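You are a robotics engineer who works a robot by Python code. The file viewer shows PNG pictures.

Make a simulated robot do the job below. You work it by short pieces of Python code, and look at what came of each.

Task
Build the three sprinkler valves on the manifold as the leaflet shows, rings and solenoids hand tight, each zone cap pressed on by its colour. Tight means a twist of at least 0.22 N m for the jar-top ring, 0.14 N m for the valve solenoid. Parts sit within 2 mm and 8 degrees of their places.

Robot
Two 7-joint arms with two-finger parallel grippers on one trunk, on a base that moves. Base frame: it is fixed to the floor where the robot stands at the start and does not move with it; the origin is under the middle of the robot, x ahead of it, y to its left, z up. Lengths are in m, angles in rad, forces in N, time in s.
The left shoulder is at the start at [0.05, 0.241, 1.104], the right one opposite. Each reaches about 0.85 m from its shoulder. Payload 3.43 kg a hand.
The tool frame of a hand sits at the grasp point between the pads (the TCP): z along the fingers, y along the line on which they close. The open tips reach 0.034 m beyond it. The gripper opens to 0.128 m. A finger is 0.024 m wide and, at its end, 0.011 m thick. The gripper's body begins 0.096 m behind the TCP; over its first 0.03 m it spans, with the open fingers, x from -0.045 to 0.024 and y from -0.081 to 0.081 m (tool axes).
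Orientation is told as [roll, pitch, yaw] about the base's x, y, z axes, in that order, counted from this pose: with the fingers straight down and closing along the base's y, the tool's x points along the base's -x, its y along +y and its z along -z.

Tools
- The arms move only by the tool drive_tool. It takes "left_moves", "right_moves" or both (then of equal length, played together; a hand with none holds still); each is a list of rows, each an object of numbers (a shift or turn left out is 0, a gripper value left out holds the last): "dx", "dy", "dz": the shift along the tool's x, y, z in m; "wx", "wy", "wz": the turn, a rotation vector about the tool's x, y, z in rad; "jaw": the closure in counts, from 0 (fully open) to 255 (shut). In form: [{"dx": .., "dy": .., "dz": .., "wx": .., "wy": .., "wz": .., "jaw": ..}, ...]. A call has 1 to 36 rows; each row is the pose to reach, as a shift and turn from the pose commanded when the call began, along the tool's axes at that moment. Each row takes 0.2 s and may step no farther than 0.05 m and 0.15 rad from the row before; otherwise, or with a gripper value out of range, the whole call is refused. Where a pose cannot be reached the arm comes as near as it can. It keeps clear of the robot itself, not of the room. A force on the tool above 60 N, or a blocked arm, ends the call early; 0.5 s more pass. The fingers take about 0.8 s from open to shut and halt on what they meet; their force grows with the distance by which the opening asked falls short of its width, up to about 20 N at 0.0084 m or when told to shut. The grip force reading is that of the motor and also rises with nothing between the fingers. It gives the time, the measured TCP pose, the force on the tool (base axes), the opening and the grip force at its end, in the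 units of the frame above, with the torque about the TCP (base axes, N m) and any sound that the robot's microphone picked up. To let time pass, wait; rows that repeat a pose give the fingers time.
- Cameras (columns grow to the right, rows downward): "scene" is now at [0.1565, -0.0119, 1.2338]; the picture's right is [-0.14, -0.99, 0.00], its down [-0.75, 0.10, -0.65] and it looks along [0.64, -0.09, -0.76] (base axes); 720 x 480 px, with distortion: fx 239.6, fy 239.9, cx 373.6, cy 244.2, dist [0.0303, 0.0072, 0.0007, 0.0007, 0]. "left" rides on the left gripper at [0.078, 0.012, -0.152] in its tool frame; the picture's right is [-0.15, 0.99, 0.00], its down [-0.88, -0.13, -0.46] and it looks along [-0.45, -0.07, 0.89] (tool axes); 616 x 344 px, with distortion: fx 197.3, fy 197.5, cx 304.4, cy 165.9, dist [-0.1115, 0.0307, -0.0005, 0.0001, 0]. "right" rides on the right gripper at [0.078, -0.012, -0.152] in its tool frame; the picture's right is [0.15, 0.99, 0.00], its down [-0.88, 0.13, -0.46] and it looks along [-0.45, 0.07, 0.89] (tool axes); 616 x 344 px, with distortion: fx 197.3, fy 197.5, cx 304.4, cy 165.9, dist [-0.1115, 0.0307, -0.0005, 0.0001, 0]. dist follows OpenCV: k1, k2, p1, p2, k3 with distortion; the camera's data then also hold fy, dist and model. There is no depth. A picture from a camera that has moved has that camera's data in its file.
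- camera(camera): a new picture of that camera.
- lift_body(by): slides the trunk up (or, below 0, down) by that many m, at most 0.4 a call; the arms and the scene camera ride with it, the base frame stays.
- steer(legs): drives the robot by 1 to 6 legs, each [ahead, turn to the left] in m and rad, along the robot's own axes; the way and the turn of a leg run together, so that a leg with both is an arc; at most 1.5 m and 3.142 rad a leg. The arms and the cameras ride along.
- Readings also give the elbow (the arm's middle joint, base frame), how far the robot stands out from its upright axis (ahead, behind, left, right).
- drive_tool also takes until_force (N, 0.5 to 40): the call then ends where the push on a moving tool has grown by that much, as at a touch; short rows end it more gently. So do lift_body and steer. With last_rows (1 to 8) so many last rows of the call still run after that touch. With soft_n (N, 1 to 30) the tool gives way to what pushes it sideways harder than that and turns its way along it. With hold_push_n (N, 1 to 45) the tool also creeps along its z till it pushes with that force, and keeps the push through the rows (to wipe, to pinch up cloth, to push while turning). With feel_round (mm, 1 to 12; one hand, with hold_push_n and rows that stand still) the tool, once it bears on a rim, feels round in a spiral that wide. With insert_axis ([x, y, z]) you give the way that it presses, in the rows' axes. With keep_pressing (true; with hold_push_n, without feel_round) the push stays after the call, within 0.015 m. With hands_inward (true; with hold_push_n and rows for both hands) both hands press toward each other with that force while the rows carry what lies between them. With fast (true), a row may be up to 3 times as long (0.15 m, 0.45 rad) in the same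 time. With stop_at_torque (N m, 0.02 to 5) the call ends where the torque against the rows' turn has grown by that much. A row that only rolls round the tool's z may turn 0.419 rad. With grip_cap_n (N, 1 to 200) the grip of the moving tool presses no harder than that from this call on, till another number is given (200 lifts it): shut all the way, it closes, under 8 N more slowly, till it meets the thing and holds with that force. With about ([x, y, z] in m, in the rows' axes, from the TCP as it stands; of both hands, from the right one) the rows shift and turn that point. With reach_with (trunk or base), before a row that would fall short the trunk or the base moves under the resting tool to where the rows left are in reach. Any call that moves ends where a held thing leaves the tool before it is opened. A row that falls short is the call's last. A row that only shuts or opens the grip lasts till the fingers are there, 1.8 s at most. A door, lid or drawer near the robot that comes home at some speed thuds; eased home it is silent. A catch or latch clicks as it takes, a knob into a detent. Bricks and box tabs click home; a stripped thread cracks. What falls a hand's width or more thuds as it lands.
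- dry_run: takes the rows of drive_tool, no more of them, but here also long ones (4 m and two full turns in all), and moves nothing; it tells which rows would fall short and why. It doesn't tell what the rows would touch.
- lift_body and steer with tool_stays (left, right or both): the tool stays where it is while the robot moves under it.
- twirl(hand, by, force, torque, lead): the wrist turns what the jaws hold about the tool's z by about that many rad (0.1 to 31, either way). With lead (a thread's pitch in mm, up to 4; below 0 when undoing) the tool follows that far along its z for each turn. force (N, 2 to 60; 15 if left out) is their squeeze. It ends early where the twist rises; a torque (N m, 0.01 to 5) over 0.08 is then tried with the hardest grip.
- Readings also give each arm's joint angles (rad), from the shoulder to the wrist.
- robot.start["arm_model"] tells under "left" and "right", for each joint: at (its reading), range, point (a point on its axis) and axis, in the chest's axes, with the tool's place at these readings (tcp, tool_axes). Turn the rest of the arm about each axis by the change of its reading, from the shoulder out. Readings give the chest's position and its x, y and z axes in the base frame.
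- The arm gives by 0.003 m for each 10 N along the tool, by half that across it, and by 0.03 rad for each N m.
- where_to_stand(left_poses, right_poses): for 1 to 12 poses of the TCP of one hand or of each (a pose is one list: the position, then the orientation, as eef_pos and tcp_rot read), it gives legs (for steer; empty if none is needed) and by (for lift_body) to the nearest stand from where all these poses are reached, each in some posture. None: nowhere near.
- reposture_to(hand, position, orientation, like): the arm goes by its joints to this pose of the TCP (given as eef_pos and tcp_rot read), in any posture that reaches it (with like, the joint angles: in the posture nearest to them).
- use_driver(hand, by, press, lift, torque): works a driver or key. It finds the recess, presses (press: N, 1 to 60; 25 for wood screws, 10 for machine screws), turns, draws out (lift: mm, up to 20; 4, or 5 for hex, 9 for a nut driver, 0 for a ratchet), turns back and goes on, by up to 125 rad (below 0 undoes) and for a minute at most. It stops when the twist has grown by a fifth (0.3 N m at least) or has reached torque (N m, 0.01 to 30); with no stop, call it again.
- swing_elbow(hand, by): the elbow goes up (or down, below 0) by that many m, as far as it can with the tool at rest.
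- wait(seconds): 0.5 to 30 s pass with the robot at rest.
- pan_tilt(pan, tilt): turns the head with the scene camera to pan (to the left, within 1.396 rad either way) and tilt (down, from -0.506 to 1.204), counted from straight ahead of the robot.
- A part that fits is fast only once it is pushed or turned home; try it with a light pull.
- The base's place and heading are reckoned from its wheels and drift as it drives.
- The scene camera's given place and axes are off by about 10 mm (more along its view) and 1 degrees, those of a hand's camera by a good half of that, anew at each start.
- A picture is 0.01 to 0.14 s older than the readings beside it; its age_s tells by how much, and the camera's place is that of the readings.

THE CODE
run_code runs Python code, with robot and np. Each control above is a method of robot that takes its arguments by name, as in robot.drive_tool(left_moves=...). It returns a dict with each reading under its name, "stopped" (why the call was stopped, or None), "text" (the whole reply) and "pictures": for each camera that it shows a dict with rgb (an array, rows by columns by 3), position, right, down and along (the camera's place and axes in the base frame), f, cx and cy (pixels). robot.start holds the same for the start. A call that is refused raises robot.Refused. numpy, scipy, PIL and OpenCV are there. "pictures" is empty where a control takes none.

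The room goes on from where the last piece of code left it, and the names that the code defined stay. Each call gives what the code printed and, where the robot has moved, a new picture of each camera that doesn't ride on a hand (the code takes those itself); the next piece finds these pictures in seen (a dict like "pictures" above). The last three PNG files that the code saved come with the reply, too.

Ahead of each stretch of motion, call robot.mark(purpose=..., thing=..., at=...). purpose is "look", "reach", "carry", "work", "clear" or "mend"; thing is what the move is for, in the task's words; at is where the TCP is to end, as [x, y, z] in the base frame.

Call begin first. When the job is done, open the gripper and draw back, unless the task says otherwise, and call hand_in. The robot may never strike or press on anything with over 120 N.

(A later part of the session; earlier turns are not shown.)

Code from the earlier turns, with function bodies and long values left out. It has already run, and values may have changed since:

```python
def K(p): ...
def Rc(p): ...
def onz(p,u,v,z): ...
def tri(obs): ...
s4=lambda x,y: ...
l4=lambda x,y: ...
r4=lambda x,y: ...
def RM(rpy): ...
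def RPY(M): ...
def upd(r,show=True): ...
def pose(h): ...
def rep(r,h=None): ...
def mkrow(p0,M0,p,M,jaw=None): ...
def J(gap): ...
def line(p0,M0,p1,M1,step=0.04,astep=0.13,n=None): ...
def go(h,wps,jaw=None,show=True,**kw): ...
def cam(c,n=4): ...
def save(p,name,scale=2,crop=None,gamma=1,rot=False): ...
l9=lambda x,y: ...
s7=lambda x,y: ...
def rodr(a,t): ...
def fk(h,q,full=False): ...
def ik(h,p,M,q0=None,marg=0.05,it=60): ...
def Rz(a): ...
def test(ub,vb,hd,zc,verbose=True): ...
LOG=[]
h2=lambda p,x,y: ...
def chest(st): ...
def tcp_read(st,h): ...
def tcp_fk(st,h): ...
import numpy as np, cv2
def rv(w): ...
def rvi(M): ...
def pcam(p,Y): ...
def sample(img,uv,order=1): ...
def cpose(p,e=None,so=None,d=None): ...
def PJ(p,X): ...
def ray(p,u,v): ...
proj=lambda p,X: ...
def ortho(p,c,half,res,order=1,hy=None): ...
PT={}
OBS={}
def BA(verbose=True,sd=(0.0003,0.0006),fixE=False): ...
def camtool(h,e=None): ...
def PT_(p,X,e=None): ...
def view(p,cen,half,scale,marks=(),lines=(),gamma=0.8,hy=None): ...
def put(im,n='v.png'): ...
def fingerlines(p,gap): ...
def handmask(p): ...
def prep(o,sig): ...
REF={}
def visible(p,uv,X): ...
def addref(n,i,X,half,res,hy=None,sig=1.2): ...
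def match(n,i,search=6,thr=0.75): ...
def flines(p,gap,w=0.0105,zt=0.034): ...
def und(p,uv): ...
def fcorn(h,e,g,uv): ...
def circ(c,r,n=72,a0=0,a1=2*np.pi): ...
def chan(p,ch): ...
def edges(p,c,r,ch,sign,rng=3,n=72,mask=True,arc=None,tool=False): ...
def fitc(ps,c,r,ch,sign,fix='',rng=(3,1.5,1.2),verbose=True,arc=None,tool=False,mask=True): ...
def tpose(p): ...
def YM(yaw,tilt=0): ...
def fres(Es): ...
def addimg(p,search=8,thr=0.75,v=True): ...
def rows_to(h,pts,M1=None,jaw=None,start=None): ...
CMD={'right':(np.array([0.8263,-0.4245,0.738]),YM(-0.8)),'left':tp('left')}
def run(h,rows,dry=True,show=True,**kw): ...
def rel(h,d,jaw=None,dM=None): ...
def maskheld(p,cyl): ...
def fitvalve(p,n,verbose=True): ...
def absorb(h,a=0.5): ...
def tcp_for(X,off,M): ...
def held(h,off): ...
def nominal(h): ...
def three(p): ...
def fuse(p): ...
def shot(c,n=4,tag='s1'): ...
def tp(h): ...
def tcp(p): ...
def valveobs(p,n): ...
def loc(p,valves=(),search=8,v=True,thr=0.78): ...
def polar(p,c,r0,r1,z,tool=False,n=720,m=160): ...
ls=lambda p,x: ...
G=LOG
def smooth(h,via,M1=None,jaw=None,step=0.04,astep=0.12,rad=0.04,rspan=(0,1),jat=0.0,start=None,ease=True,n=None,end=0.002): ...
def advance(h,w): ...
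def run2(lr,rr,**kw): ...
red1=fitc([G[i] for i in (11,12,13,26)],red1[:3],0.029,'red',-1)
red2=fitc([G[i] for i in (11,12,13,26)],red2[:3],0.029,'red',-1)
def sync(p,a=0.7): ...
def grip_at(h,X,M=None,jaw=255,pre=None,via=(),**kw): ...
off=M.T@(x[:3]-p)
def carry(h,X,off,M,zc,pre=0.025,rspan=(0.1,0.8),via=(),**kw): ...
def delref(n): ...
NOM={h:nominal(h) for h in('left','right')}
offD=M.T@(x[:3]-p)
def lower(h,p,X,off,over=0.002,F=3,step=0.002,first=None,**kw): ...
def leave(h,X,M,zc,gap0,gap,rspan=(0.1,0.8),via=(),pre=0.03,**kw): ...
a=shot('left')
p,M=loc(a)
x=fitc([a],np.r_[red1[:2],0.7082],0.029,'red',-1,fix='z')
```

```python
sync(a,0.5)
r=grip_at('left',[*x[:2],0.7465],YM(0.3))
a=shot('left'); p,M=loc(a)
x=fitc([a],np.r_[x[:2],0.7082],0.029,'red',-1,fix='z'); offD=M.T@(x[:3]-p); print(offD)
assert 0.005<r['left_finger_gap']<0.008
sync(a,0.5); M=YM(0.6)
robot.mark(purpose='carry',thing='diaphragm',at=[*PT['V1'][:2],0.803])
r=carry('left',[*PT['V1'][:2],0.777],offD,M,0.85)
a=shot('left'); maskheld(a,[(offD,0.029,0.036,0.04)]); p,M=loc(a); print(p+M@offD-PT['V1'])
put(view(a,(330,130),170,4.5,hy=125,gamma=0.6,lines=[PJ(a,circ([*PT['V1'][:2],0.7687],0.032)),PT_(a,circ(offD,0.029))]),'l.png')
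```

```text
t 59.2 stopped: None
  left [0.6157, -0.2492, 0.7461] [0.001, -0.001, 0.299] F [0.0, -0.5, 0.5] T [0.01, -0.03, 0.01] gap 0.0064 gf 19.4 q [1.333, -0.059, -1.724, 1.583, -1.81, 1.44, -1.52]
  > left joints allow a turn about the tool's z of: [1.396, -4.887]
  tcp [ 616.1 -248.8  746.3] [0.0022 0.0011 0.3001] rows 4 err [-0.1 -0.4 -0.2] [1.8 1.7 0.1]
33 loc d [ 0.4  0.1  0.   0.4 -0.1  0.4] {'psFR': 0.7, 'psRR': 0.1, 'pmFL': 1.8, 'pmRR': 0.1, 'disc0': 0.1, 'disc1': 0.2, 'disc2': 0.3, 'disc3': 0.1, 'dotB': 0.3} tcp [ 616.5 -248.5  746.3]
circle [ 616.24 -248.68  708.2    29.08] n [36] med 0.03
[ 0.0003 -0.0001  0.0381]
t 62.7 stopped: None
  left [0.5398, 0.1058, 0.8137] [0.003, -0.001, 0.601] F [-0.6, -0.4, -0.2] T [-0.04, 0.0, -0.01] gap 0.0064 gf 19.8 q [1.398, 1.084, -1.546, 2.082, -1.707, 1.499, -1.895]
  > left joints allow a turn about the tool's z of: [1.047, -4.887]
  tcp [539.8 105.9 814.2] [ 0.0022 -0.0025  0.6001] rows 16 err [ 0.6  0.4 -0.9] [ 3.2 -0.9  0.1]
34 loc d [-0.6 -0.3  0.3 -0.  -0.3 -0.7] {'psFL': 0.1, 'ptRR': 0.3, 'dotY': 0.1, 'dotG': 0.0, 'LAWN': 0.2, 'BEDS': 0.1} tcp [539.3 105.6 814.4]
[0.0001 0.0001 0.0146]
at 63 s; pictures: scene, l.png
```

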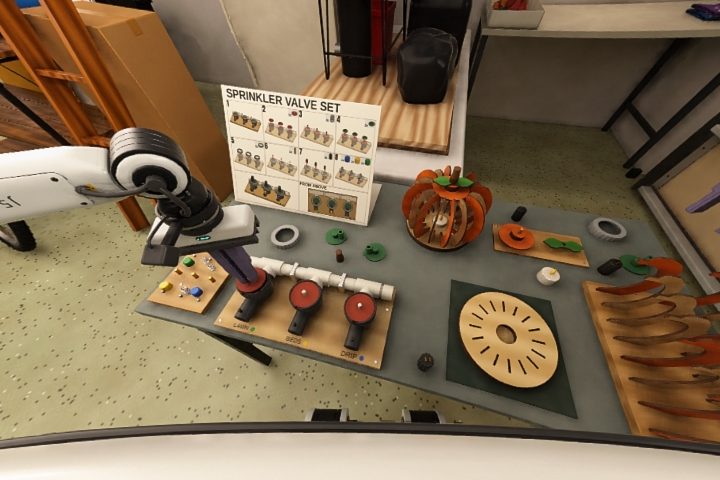

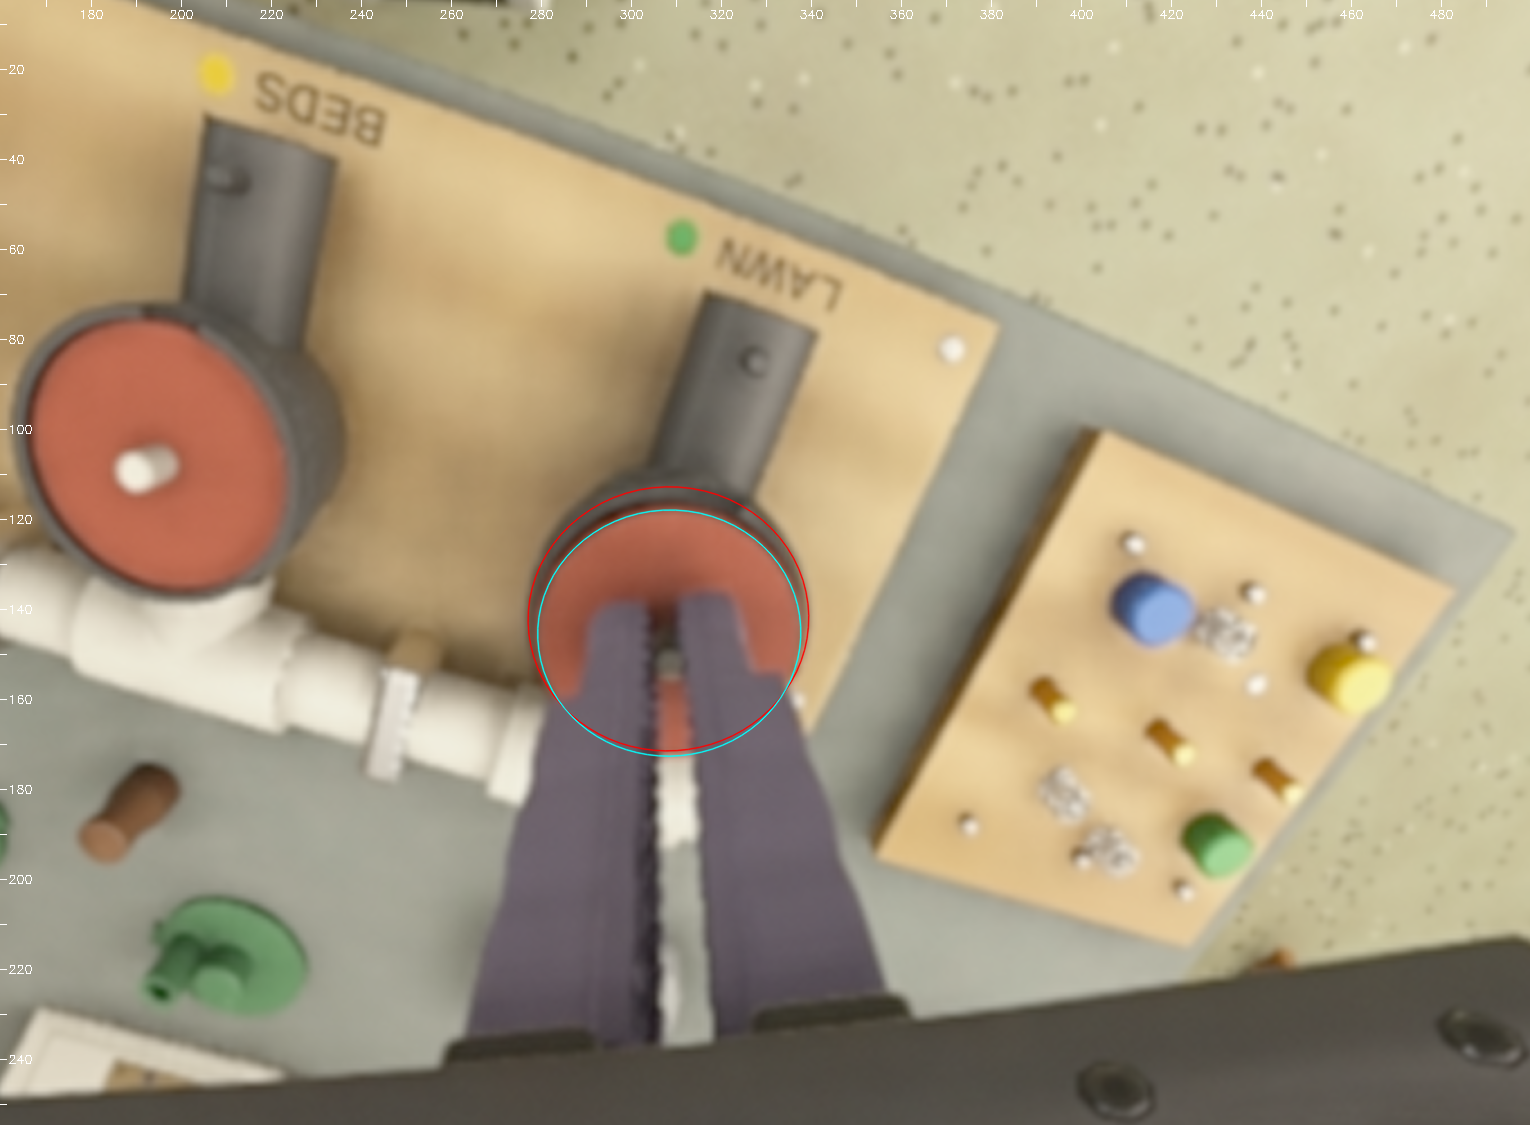

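```python
r=lower('left',a,[*PT['V1'][:2],0.764],offD)
a=shot('left',8); maskheld(a,[(offD,0.029,0.036,0.04)]); p,M=loc(a); print(p+M@offD-PT['V1'])
c=shot('scene',8)
put(view(a,(308,140),48,9,gamma=0.5,hy=45,lines=[PJ(a,circ([*PT['V1'][:2],0.7687],0.032)),PT_(a,circ(offD,0.029))]))
put(np.hstack([view(a,(430,170),55,8,gamma=1.3,hy=55),view(c,(195,280),30,14,gamma=1.2,hy=31)[:880]][:1]),'w.png')
put(np.hstack([view(G[i],PJ(G[i],[0.52,0.27,0.72]),32,10,gamma=1.2) for i in (5,13)]),'x.png')
```

```text
t 64.6 stopped: stopped in row 7 (left hand): the force on the tool changed by as much as was asked; the commanded pose now lies on the row's line, as far along as the tool got
  left [0.5393, 0.1047, 0.8062] [0.003, -0.003, 0.601] F [-0.9, 0.4, -0.4] T [-0.01, -0.01, -0.01] gap 0.0064 gf 20.4 q [1.379, 1.08, -1.553, 2.079, -1.728, 1.482, -1.892]
  > left joints allow a turn about the tool's z of: [1.047, -4.887]
  > stopped in row 7 (left hand): the force on the tool changed by as much as was asked; the commanded pose now lies on the row's line, as far along as the tool got
  tcp [539.4 104.7 806. ] [ 0.0017 -0.0037  0.6006] rows 8 err [0. 0. 0.] [0. 0. 0.]
35 loc d [-0.4  0.  -0.1 -0.   0.2 -0.7] {'psFL': 0.0, 'ptRR': 0.2, 'dotY': 0.0, 'dotG': 0.0, 'LAWN': 0.2, 'BEDS': 0.1} tcp [539.  104.7 805.9]
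[-0.0002 -0.0007  0.0061]
at 65 s; pictures: scene, v.png, w.png, x.png
```

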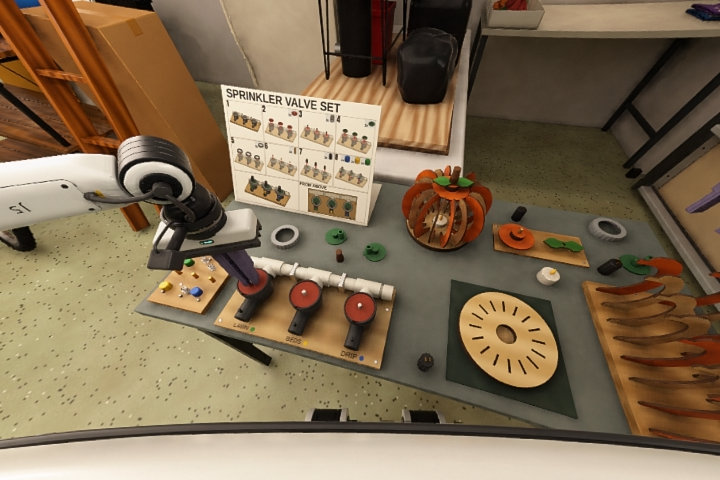

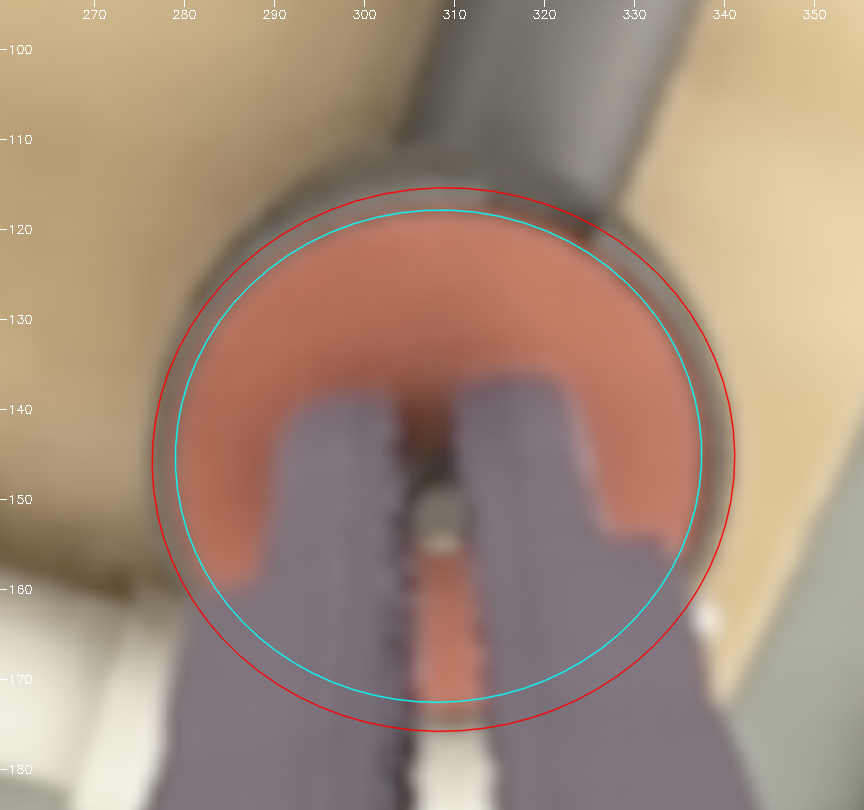

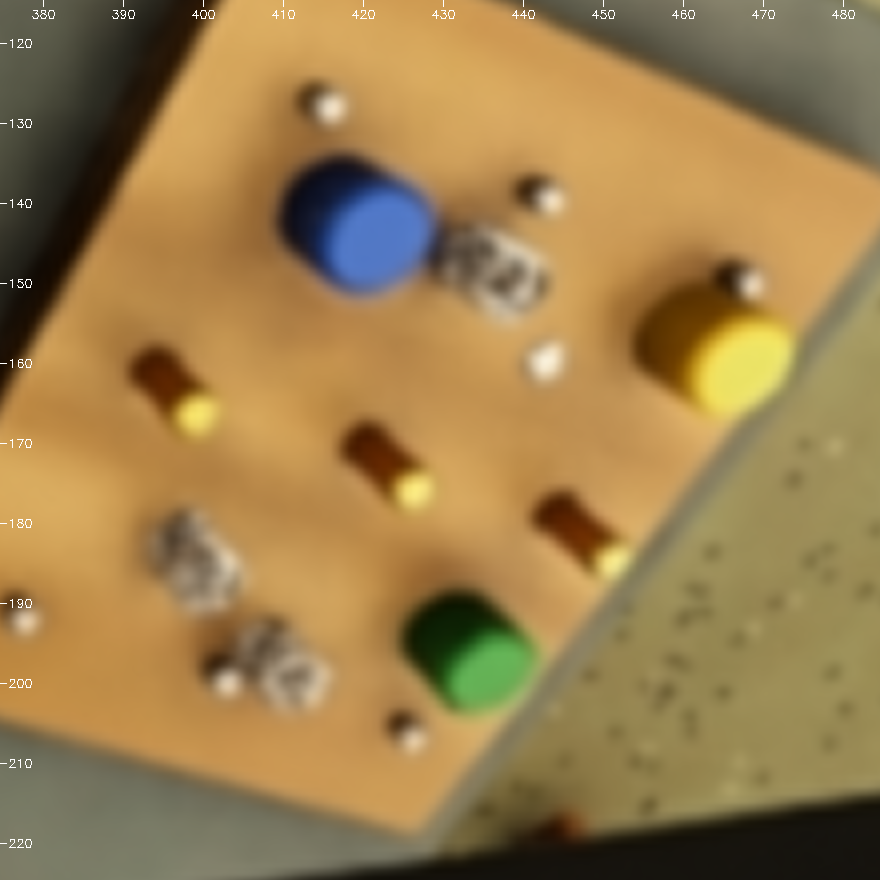

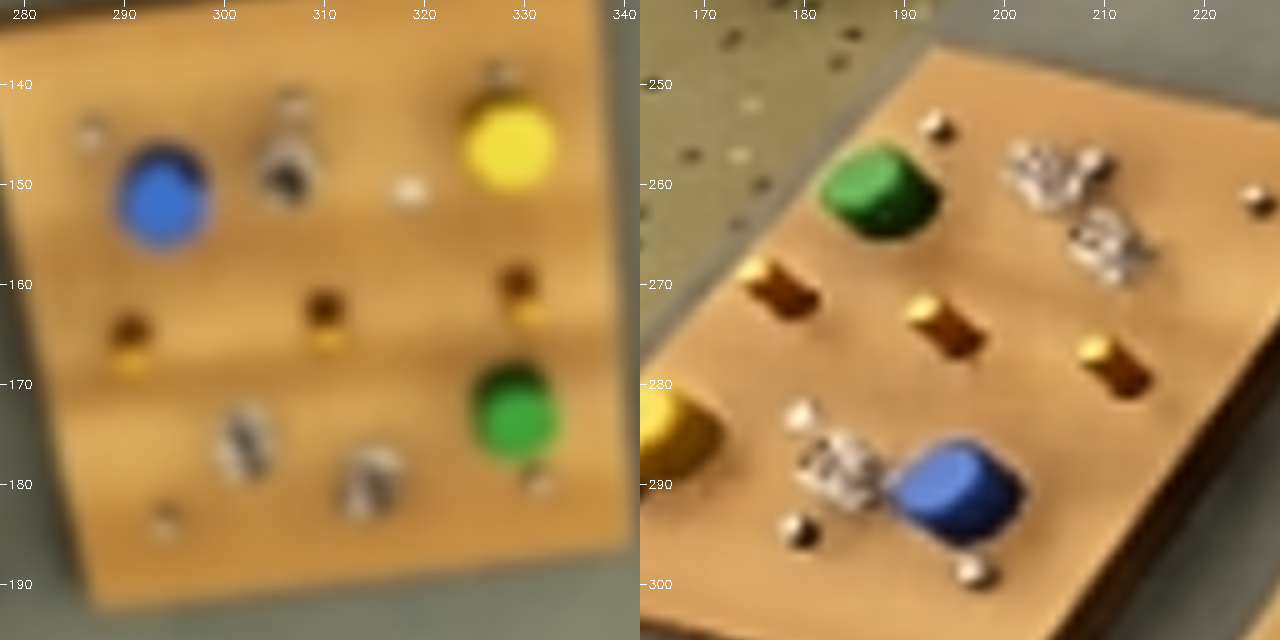

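```python
rows=[rel('left',[0.0002,0.0007,z]) for z in (0,-0.0008,-0.0016,-0.0024,-0.0032,-0.004,-0.005)]
r=run('left',rows,until_force=4)
a=shot('left'); maskheld(a,[(offD,0.029,0.036,0.04)]); p,M=loc(a); print(p+M@offD-PT['V1'])
put(view(a,(308,140),48,9,gamma=0.5,hy=45,lines=[PJ(a,circ([*PT['V1'][:2],0.7687],0.032)),PT_(a,circ(offD,0.029))]))
```

```text
t 66.6 stopped: stopped in row 7 (left hand): the force on the tool changed by as much as was asked; the commanded pose now lies on the row's line, as far along as the tool got
  left [0.5389, 0.1055, 0.8047] [0.003, -0.001, 0.601] F [-0.4, -0.7, 0.2] T [-0.03, 0.03, 0.01] gap 0.0064 gf 20.1 q [1.375, 1.08, -1.555, 2.075, -1.73, 1.48, -1.895]
  > left joints allow a turn about the tool's z of: [1.047, -4.887]
  > stopped in row 7 (left hand): the force on the tool changed by as much as was asked; the commanded pose now lies on the row's line, as far along as the tool got
  tcp [538.8 105.9 804.5] [ 0.0032 -0.0018  0.6003] rows 7 err [0. 0. 0.] [0. 0. 0.]
37 loc d [-0.  -0.2 -0.2 -0.8 -1.2 -0.7] {'psFL': 0.1, 'ptRR': 0.3, 'dotY': 0.0, 'dotG': 0.0, 'LAWN': 0.2, 'BEDS': 0.1} tcp [539.  105.6 804.3]
[-0.0002  0.0001  0.0045]
at 67 s; pictures: scene, v.png
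```

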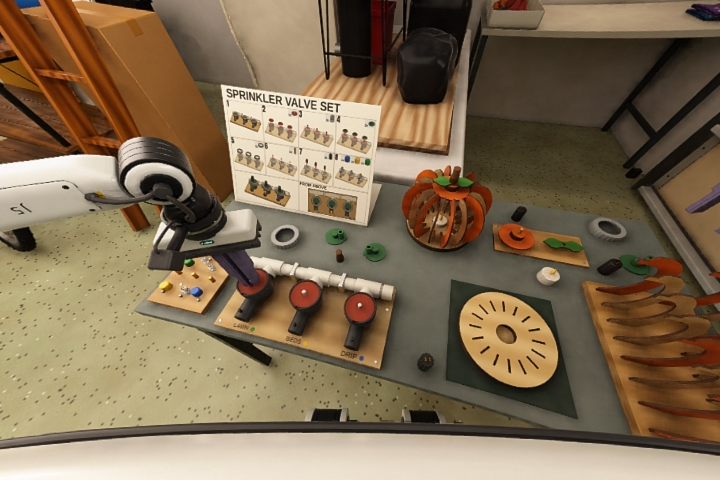

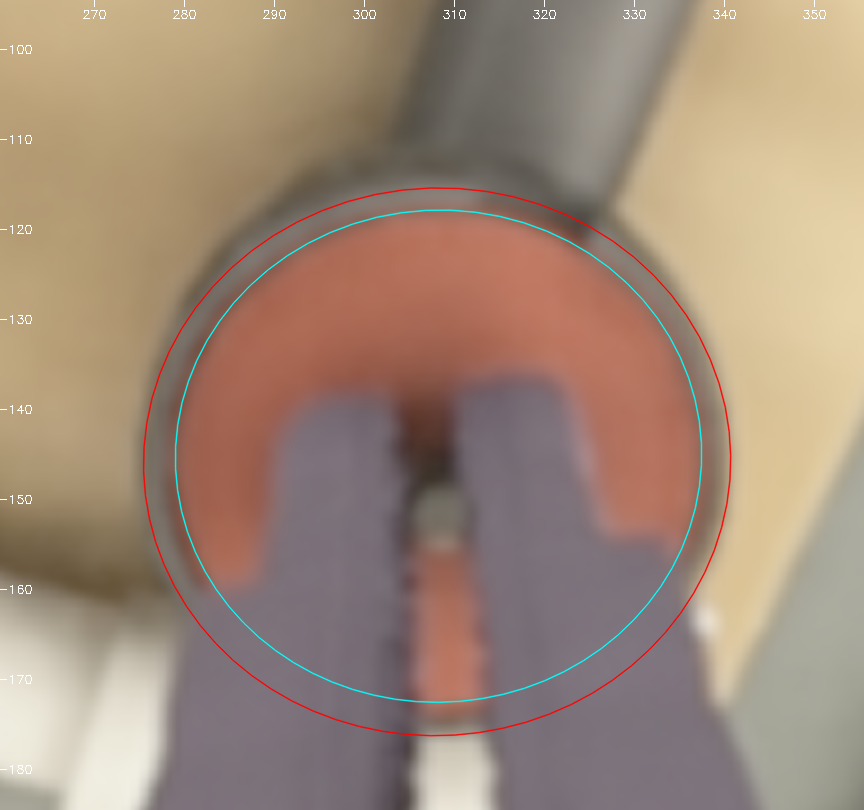

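```python
TR={}
for n,o in dict(sA=[(35,435.5,149),(5,306.5,148.5),(13,183.5,288.5),(11,388,114)],sB=[(35,399,185),(5,302,176),(13,210.5,266),(11,368,141)],sC=[(35,409.5,198),(5,315,180),(13,204,259)],
   p1=[(35,399.2,166.3),(5,290.7,167.5),(13,209,276.7),(11,364.5,126.8)],p2=[(35,426.3,176),(5,310,165.3),(13,192,272.7)],p3=[(35,451.5,185),(5,330.3,162.7),(13,175,268.7)],
   p1b=[(35,394,161),(5,290.7,165),(13,212.8,279.7),(11,362,124.7)],
   cB=[(35,422,145),(5,293.7,152),(13,193,289.2),(11,376,111.3)],cY=[(35,467.3,160.7),(5,328.7,146.3)],cG=[(35,435.7,198.5),(5,329,173.5),(13,185.5,259.7)],
   w=[(35,442.7,159.7),(5,318.5,150.6),(13,179.7,283),(11,395.5,121)],g1=[(35,416,128),(5,286.7,145.3),(13,196.5,298.2),(11,371.7,101.5)],g2=[(35,443.3,139.7),(5,307,142.3),(13,179,284.3+10)],
   corner=[(35,427,219),(5,340.7,186),(13,193,246)]).items():
    TR[n],e=tri([(G[i],u,v) for i,u,v in o]); print(n,TR[n]*1000,np.abs(e).max())
```

```text
sA [482.2 263.8 722.2] 0.5
sB [548.5 252.5 723.4] 0.2
sC [559.5 282.2 723. ] 0.3
p1 [523.  228.3 730.2] 0.5
p2 [517.6 270.6 731.4] 0.5
p3 [512.1 314.7 731.5] 0.8
p1b [523.3 227.1 716.1] 0.3
cB [486.4 236.  730.2] 0.4
cY [474.3 309.9 729.9] 0.1
cG [540.  313.4 729.6] 0.4
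w [490.  289.8 715.6] 0.4
g1 [473.6 221.2 721.3] 0.4
g2 [468.2 264.5 720.3] 0.6
corner [582.3 345.  716.1] 0.6
at 67 s; pictures: none, as the robot has not moved
```

```python
robot.mark(purpose='reach',thing='spring',at=[*TR['sB'][:2],0.757])
r=leave('left',[*TR['sB'][:2],0.778],YM(1.22),0.845,0.02,0.023)
a=shot('left',8); p,M=loc(a); c=shot('scene',4)
put(view(a,(308,120),130,5.5,hy=100,gamma=1.1,marks=[PJ(a,TR[n]) for n in TR]),'l.png')
put(view(c,(305,305),80,8,hy=40,gamma=0.7),'s.png')
```

```text
t 69.9 stopped: None
  left [0.5497, 0.252, 0.7773] [-0.004, 0.0, 1.216] F [0.3, 0.0, 0.5] T [0.02, 0.02, 0.01] gap 0.0231 gf 0.1 q [1.297, 1.19, -1.503, 1.672, -1.691, 1.393, -1.792]
  > left joints allow a turn about the tool's z of: [1.222, -4.712]
  tcp [548.4 252.5 777. ] [-0.0032 -0.0001  1.2162] rows 12 err [-0.1  0.  -1. ] [-1.  -3.  -3.8]
38 loc d [-0.4  0.6 -0.2  0.4  0.1 -0.2] {'psRL': 0.2} tcp [548.  253.2 776.8]
at 70 s; pictures: scene, l.png, s.png
```

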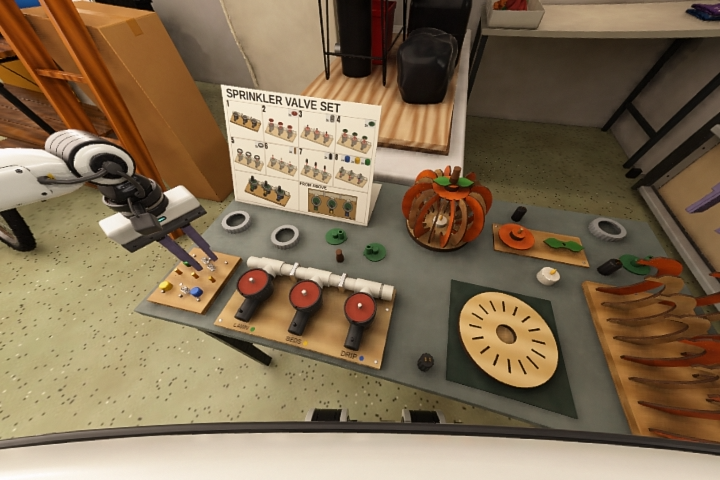

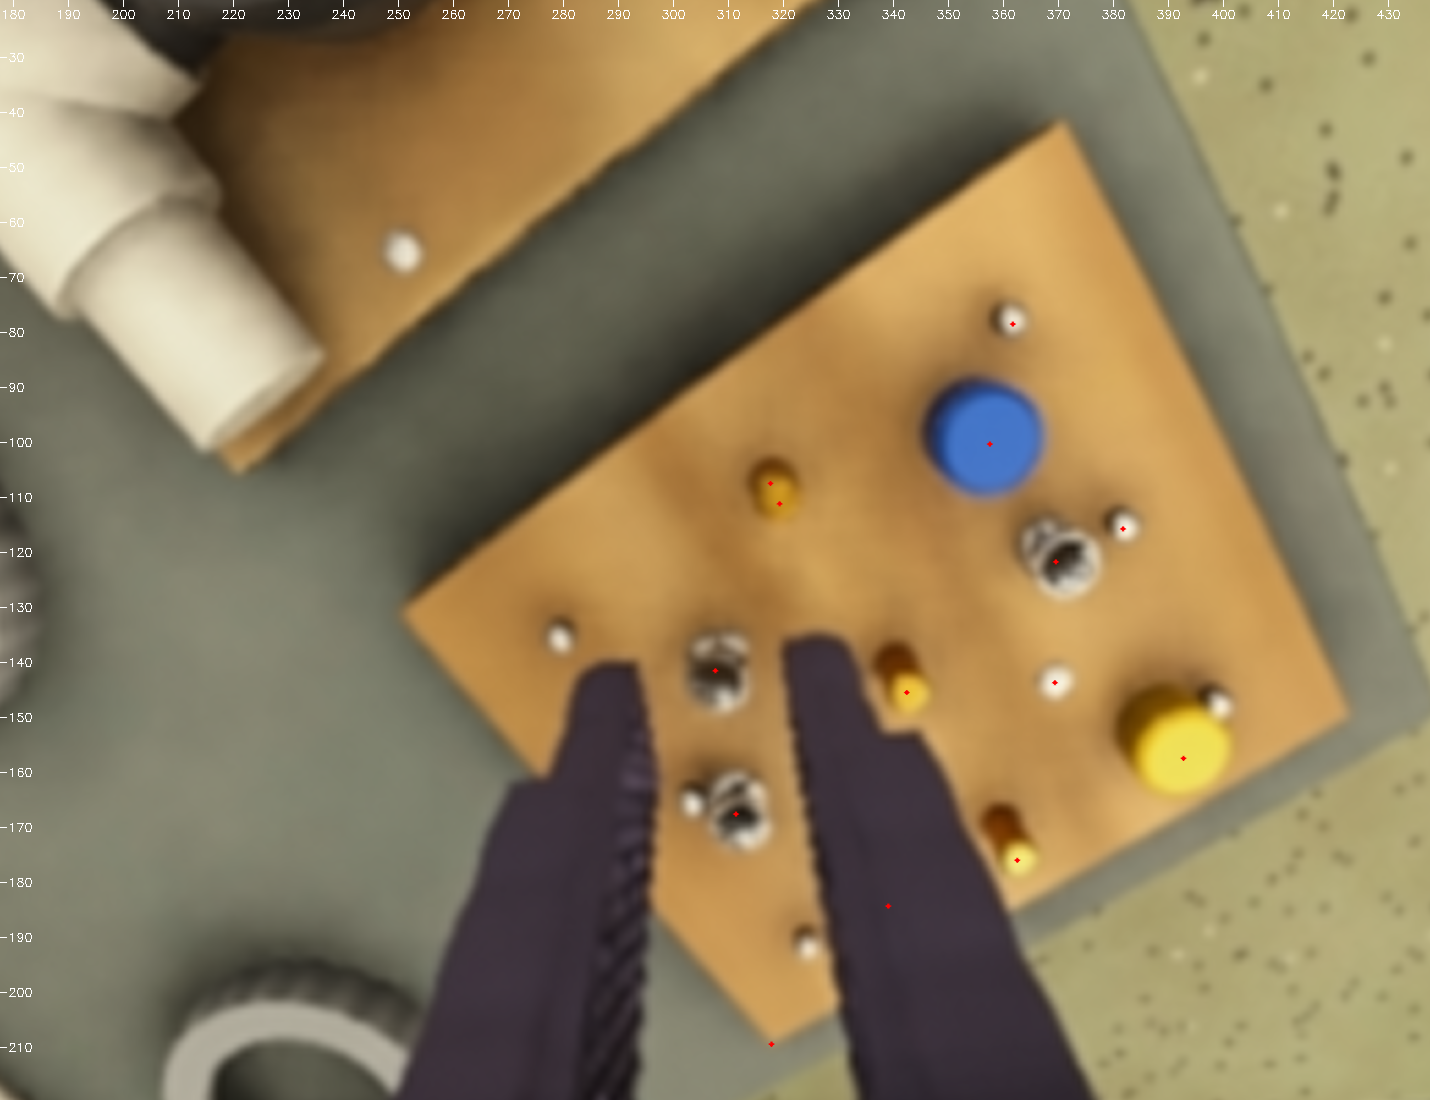

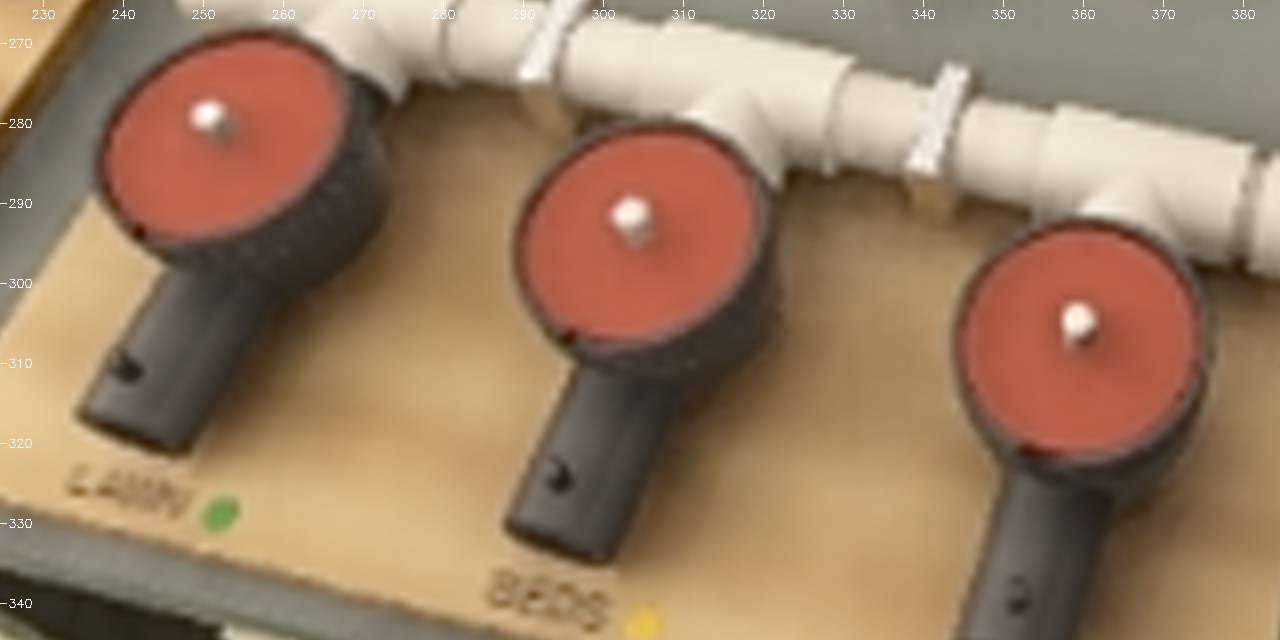

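```python
addref('tW',38,onz(a,369.4,143.6,0.716),0.005,0.0004)
addref('tcFR',38,onz(a,371,41,0.7158)+[0.001,0.001,0],0.006,0.0005); addref('tcFL',38,onz(a,423,149.5,0.7158),0.005,0.0005); addref('tcRR',38,onz(a,250.5,131,0.7158),0.006,0.0005)
addref('ring2top',38,onz(a,228,205,0.7245),0.002,0.0005); delref('ring2top')
for n in('tW','tcFL'):
    print(n,[p['id'] for p in LOG if p['id']!=7 and match(n,p['id'],8,0.85)])
delref('tcFR');delref('tcRR')
BA(sd=(0.0005,0.001),verbose=False); print(PT['tW'],PT['tcFL'],tcp(a)[0],{h:(camtool(h)[0]*1000).round(1) for h in NOM})
def cyl(p,c,r,z0,z1,tool=False):
    f=(lambda X:PT_(p,X)) if tool else (lambda X:PJ(p,X))
    return [f(circ([c[0],c[1],z],r)) for z in(z0,z1)]
put(np.vstack([np.hstack([view(G[i],PJ(G[i],TR[n]),12,18,gamma=1.2,lines=cyl(G[i],TR[n],0.006,0.7158,0.7305)) for n in('sB','sC','sA')]) for i in(38,35)]))
```

```text
tW [0, 2, 3, 5, 6, 10, 12, 13, 16, 26, 30, 31, 34, 35, 36, 37, 38, 39]
tcFL [1, 11, 13, 16, 26, 34, 35, 36, 37, 38, 39]
[0.4907 0.2894 0.7161] [0.4366 0.3263 0.7157] [0.5485 0.2531 0.7767] {'left': array([  72.2,    6.7, -144.1]), 'right': array([  74.1,   -4.9, -143.3])}
at 70 s; pictures: v.png
```

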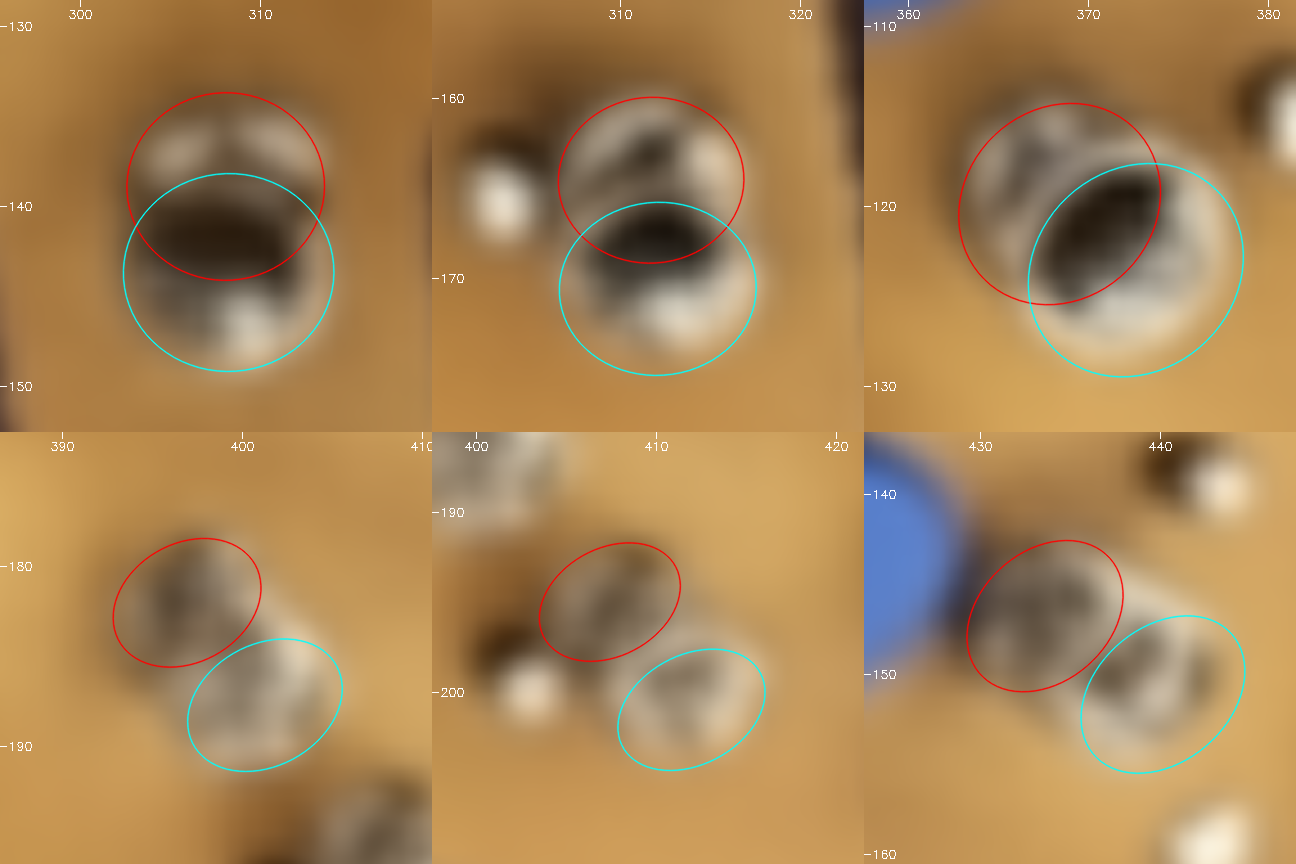

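```python
sync(a,0.5)
r=grip_at('left',[0.5485,0.2523,0.7545],YM(1.22))
a=shot('left',8); p,M=loc(a); print(M.T@(np.array([0.5485,0.2523,0.723])-p))
put(view(a,(308,145),25,16,gamma=0.8,lines=cyl(a,[0.5485,0.2523],0.0057,0.7158,0.7295)),'l.png')
```

```text
t 71.7 stopped: None
  left [0.549, 0.2519, 0.7531] [-0.004, 0.002, 1.216] F [0.0, -0.4, -0.6] T [0.02, 0.02, -0.03] gap 0.0109 gf 20.2 q [1.274, 1.173, -1.548, 1.646, -1.705, 1.326, -1.792]
  > left joints allow a turn about the tool's z of: [1.222, -4.712]
  tcp [548.7 251.7 753.9] [-0.0037  0.0011  1.2163] rows 5 err [ 0.2 -0.6 -0.6] [-2.3 -3.1 -3.7]
40 loc d [-0.1  0.8 -0.3  1.   0.4  0.1] {'psRL': 0.3, 'tW': 0.2, 'tcFL': 0.1} tcp [548.6 252.6 753.6]
[0.0003 0.     0.0306]
at 72 s; pictures: scene, l.png
```

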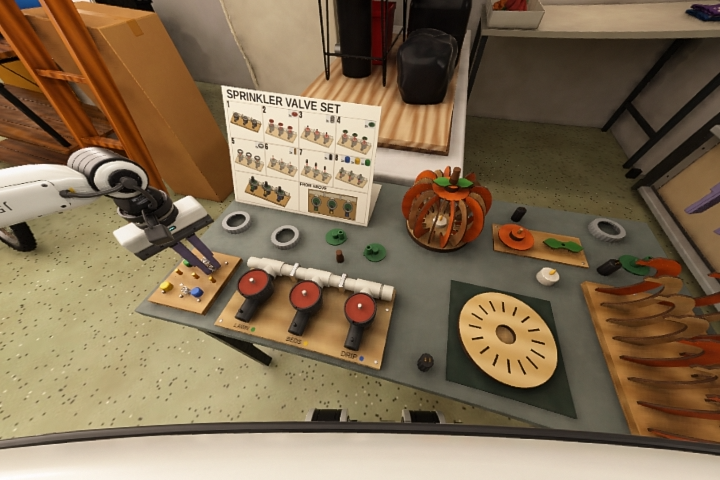

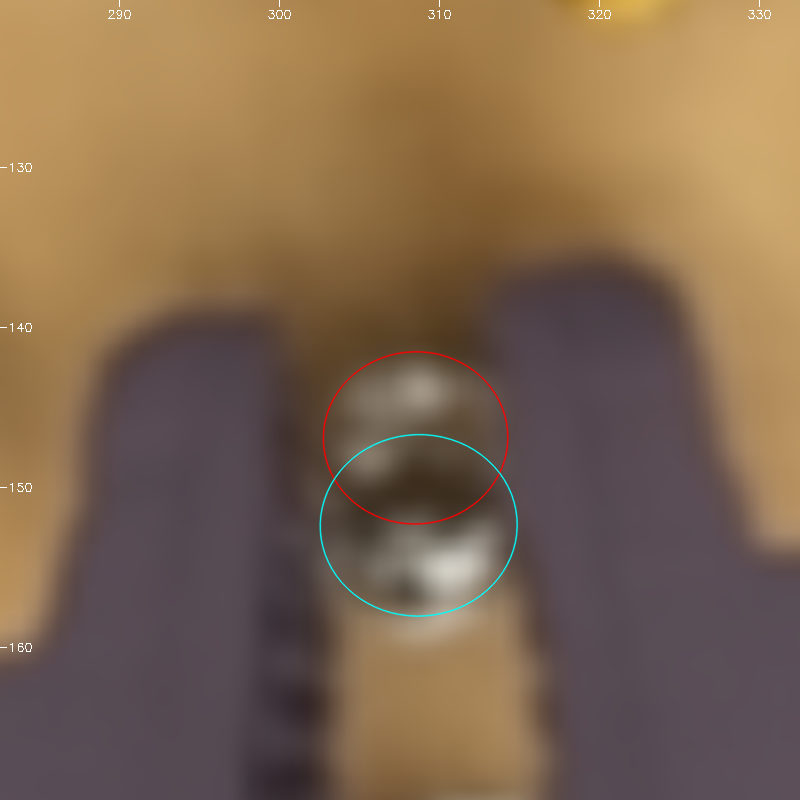

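```python
sync(a,0.5); offS=np.array([0.0,0,0.038]); M=YM(1.22)
robot.mark(purpose='carry',thing='spring',at=[*PT['V1'][:2],0.804])
r=carry('left',[*PT['V1'][:2],0.794],offS,M,0.845,pre=0.012,rad=0.03)
a=shot('left',8); p,M=loc(a); print(p+M@offS-PT['V1'])
put(np.hstack([view(a,(308,140),25,16,gamma=0.8,lines=cyl(a,offS,0.0063,0.038,0.023,True)+[PJ(a,circ([*PT['V1'][:2],0.7775],0.004))]),view(a,(308,140),25,16,gamma=0.8)]),'l.png')
put(view(a,(308,172),308,2.4,hy=172),'v.png')
```

```text
t 74.0 stopped: None
  left [0.5404, 0.104, 0.8331] [-0.004, 0.002, 1.216] F [0.5, 0.3, 0.2] T [0.03, 0.01, 0.0] gap 0.0109 gf 19.7 q [1.414, 1.084, -1.503, 2.084, -1.67, 1.541, -1.283]
  > left joints allow a turn about the tool's z of: [1.745, -4.189]
  tcp [539.9 104.6 833.1] [-0.0035  0.001   1.2164] rows 10 err [ 0.6 -0.7  1.1] [-2.2 -3.  -3.6]
41 loc d [0.9 0.3 0.  0.5 0.3 0.1] {'psFL': 0.1, 'dotG': 0.2, 'tW': 0.1, 'tcFL': 0.2} tcp [540.7 105.  833.2]
[ 0.0016 -0.0004  0.0334]
at 74 s; pictures: scene, l.png, v.png
```

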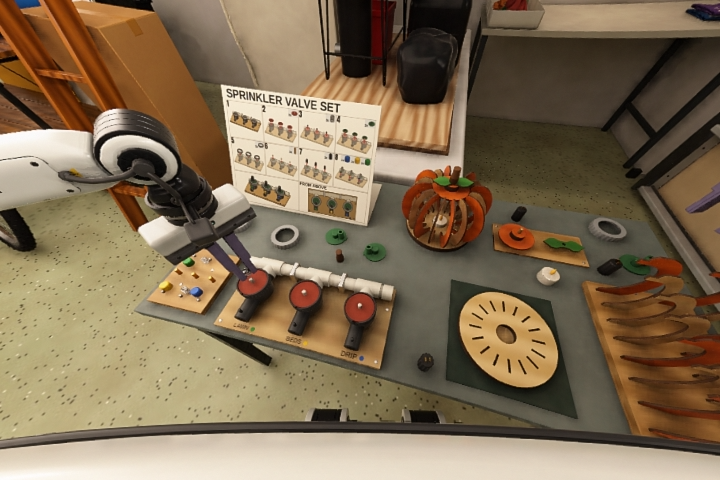

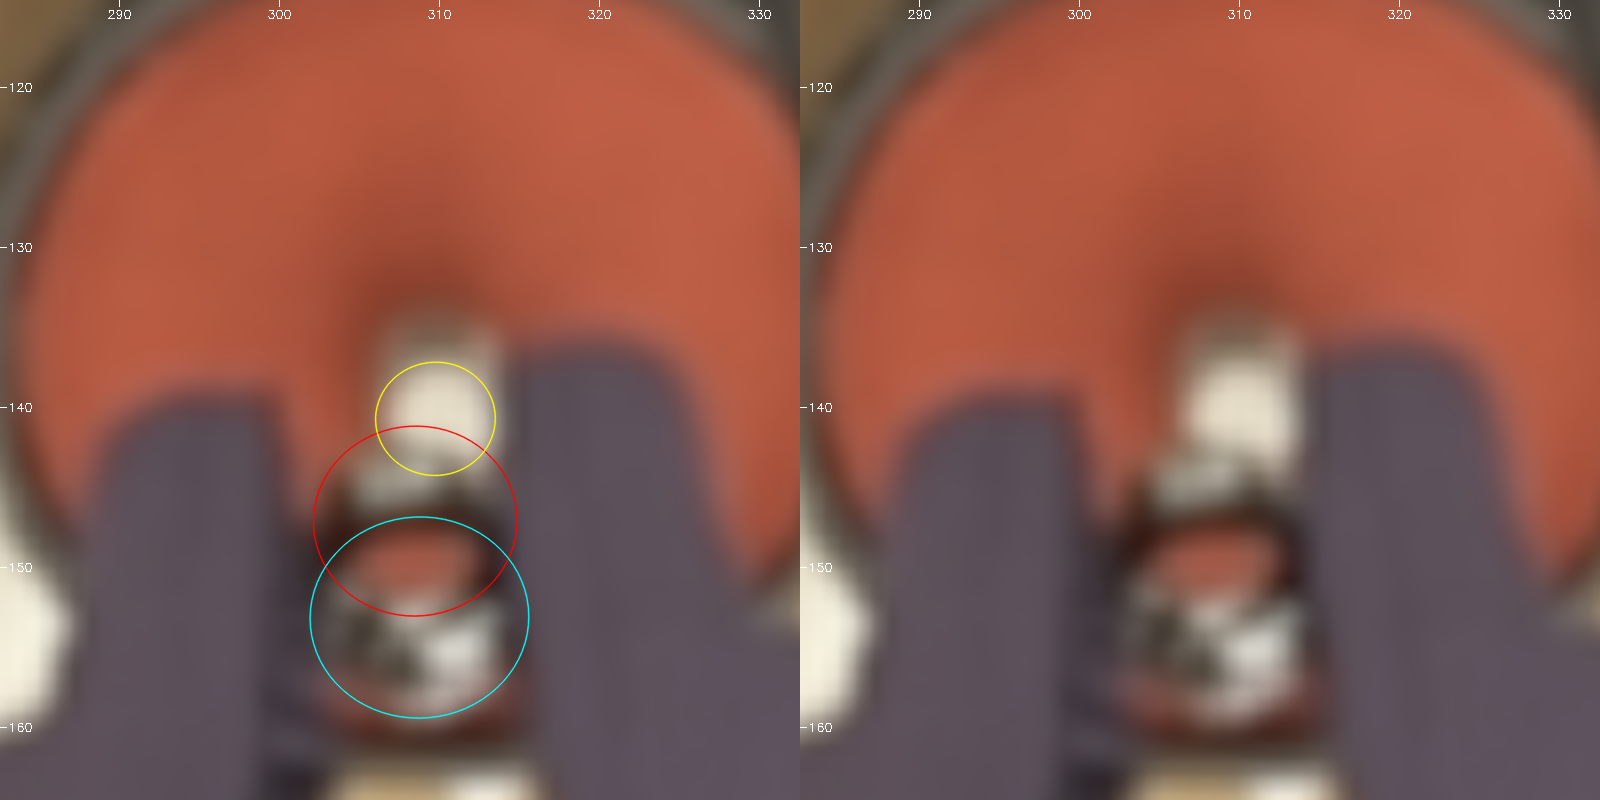

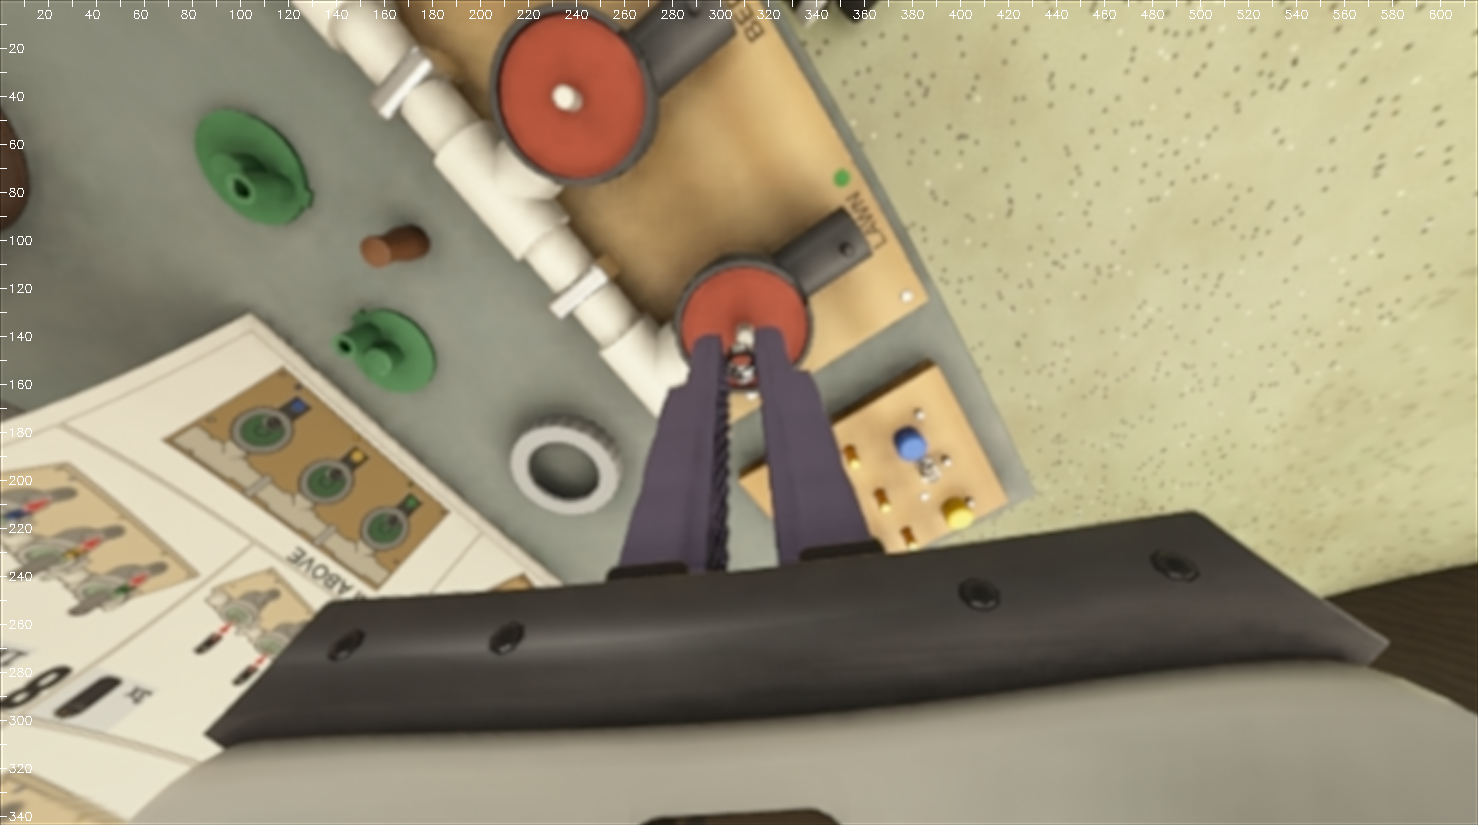

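```python
def lower(h,p,X,off,over=0.002,F=3,fast=0.0,step=0.002,**kw):
    """bring the held point off to X (base): sideways first, then straight down, ending at a touch"""
    t,M=tcp(p); d=np.array(X)-(t+M@off); H=-d[2]+over; zs=[]; z=0
    while z<fast-1e-6: z=min(fast,z+0.005); zs.append(z)
    n=int(np.ceil((H-z)/step)); zs+=[z+(H-z)*k/n for k in range(1,n+1)]
    print('  shift',(d*1000).round(1))
    return run(h,[rel(h,[d[0],d[1],-z]) for z in zs],until_force=F,**kw)
offS=np.array([0.0,-0.0002,0.0378])
r=lower('left',a,[*PT['V1'][:2],0.766],offS,fast=0.015,F=2.5)
a=shot('left',6); p,M=loc(a); print((p+M@offS-[*PT['V1'][:2],0.766])*1000)
put(np.hstack([view(a,(308,145),25,16,gamma=0.8,lines=cyl(a,offS,0.0063,0.038,0.023,True)+[PJ(a,circ([*PT['V1'][:2],0.7775],0.004))]),view(a,(308,145),25,16,gamma=0.8)]),'l.png')
```

```text
shift [ -1.7   0.5 -29.4]
t 75.8 stopped: stopped in row 6 (left hand): the force on the tool changed by as much as was asked; the commanded pose now lies on the row's line, as far along as the tool got
  left [0.5395, 0.1057, 0.8153] [-0.004, 0.002, 1.216] F [-0.4, -1.1, -0.8] T [0.02, 0.0, -0.02] gap 0.0109 gf 19.9 q [1.377, 1.089, -1.518, 2.084, -1.709, 1.508, -1.285]
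  > left joints allow a turn about the tool's z of: [1.745, -4.189]
  > stopped in row 6 (left hand): the force on the tool changed by as much as was asked; the commanded pose now lies on the row's line, as far along as the tool got
  tcp [538.3 105.3 815.8] [-0.0025  0.0008  1.2153] rows 12 err [0. 0. 0.] [0. 0. 0.]
42 loc d [-0.   0.1 -0.1 -0.   0.1  0.4] {'psFL': 0.1, 'dotG': 0.1, 'tW': 0.2} tcp [538.3 105.5 815.7]
[-0.6965  0.0548 11.914 ]
at 76 s; pictures: scene, l.png
```

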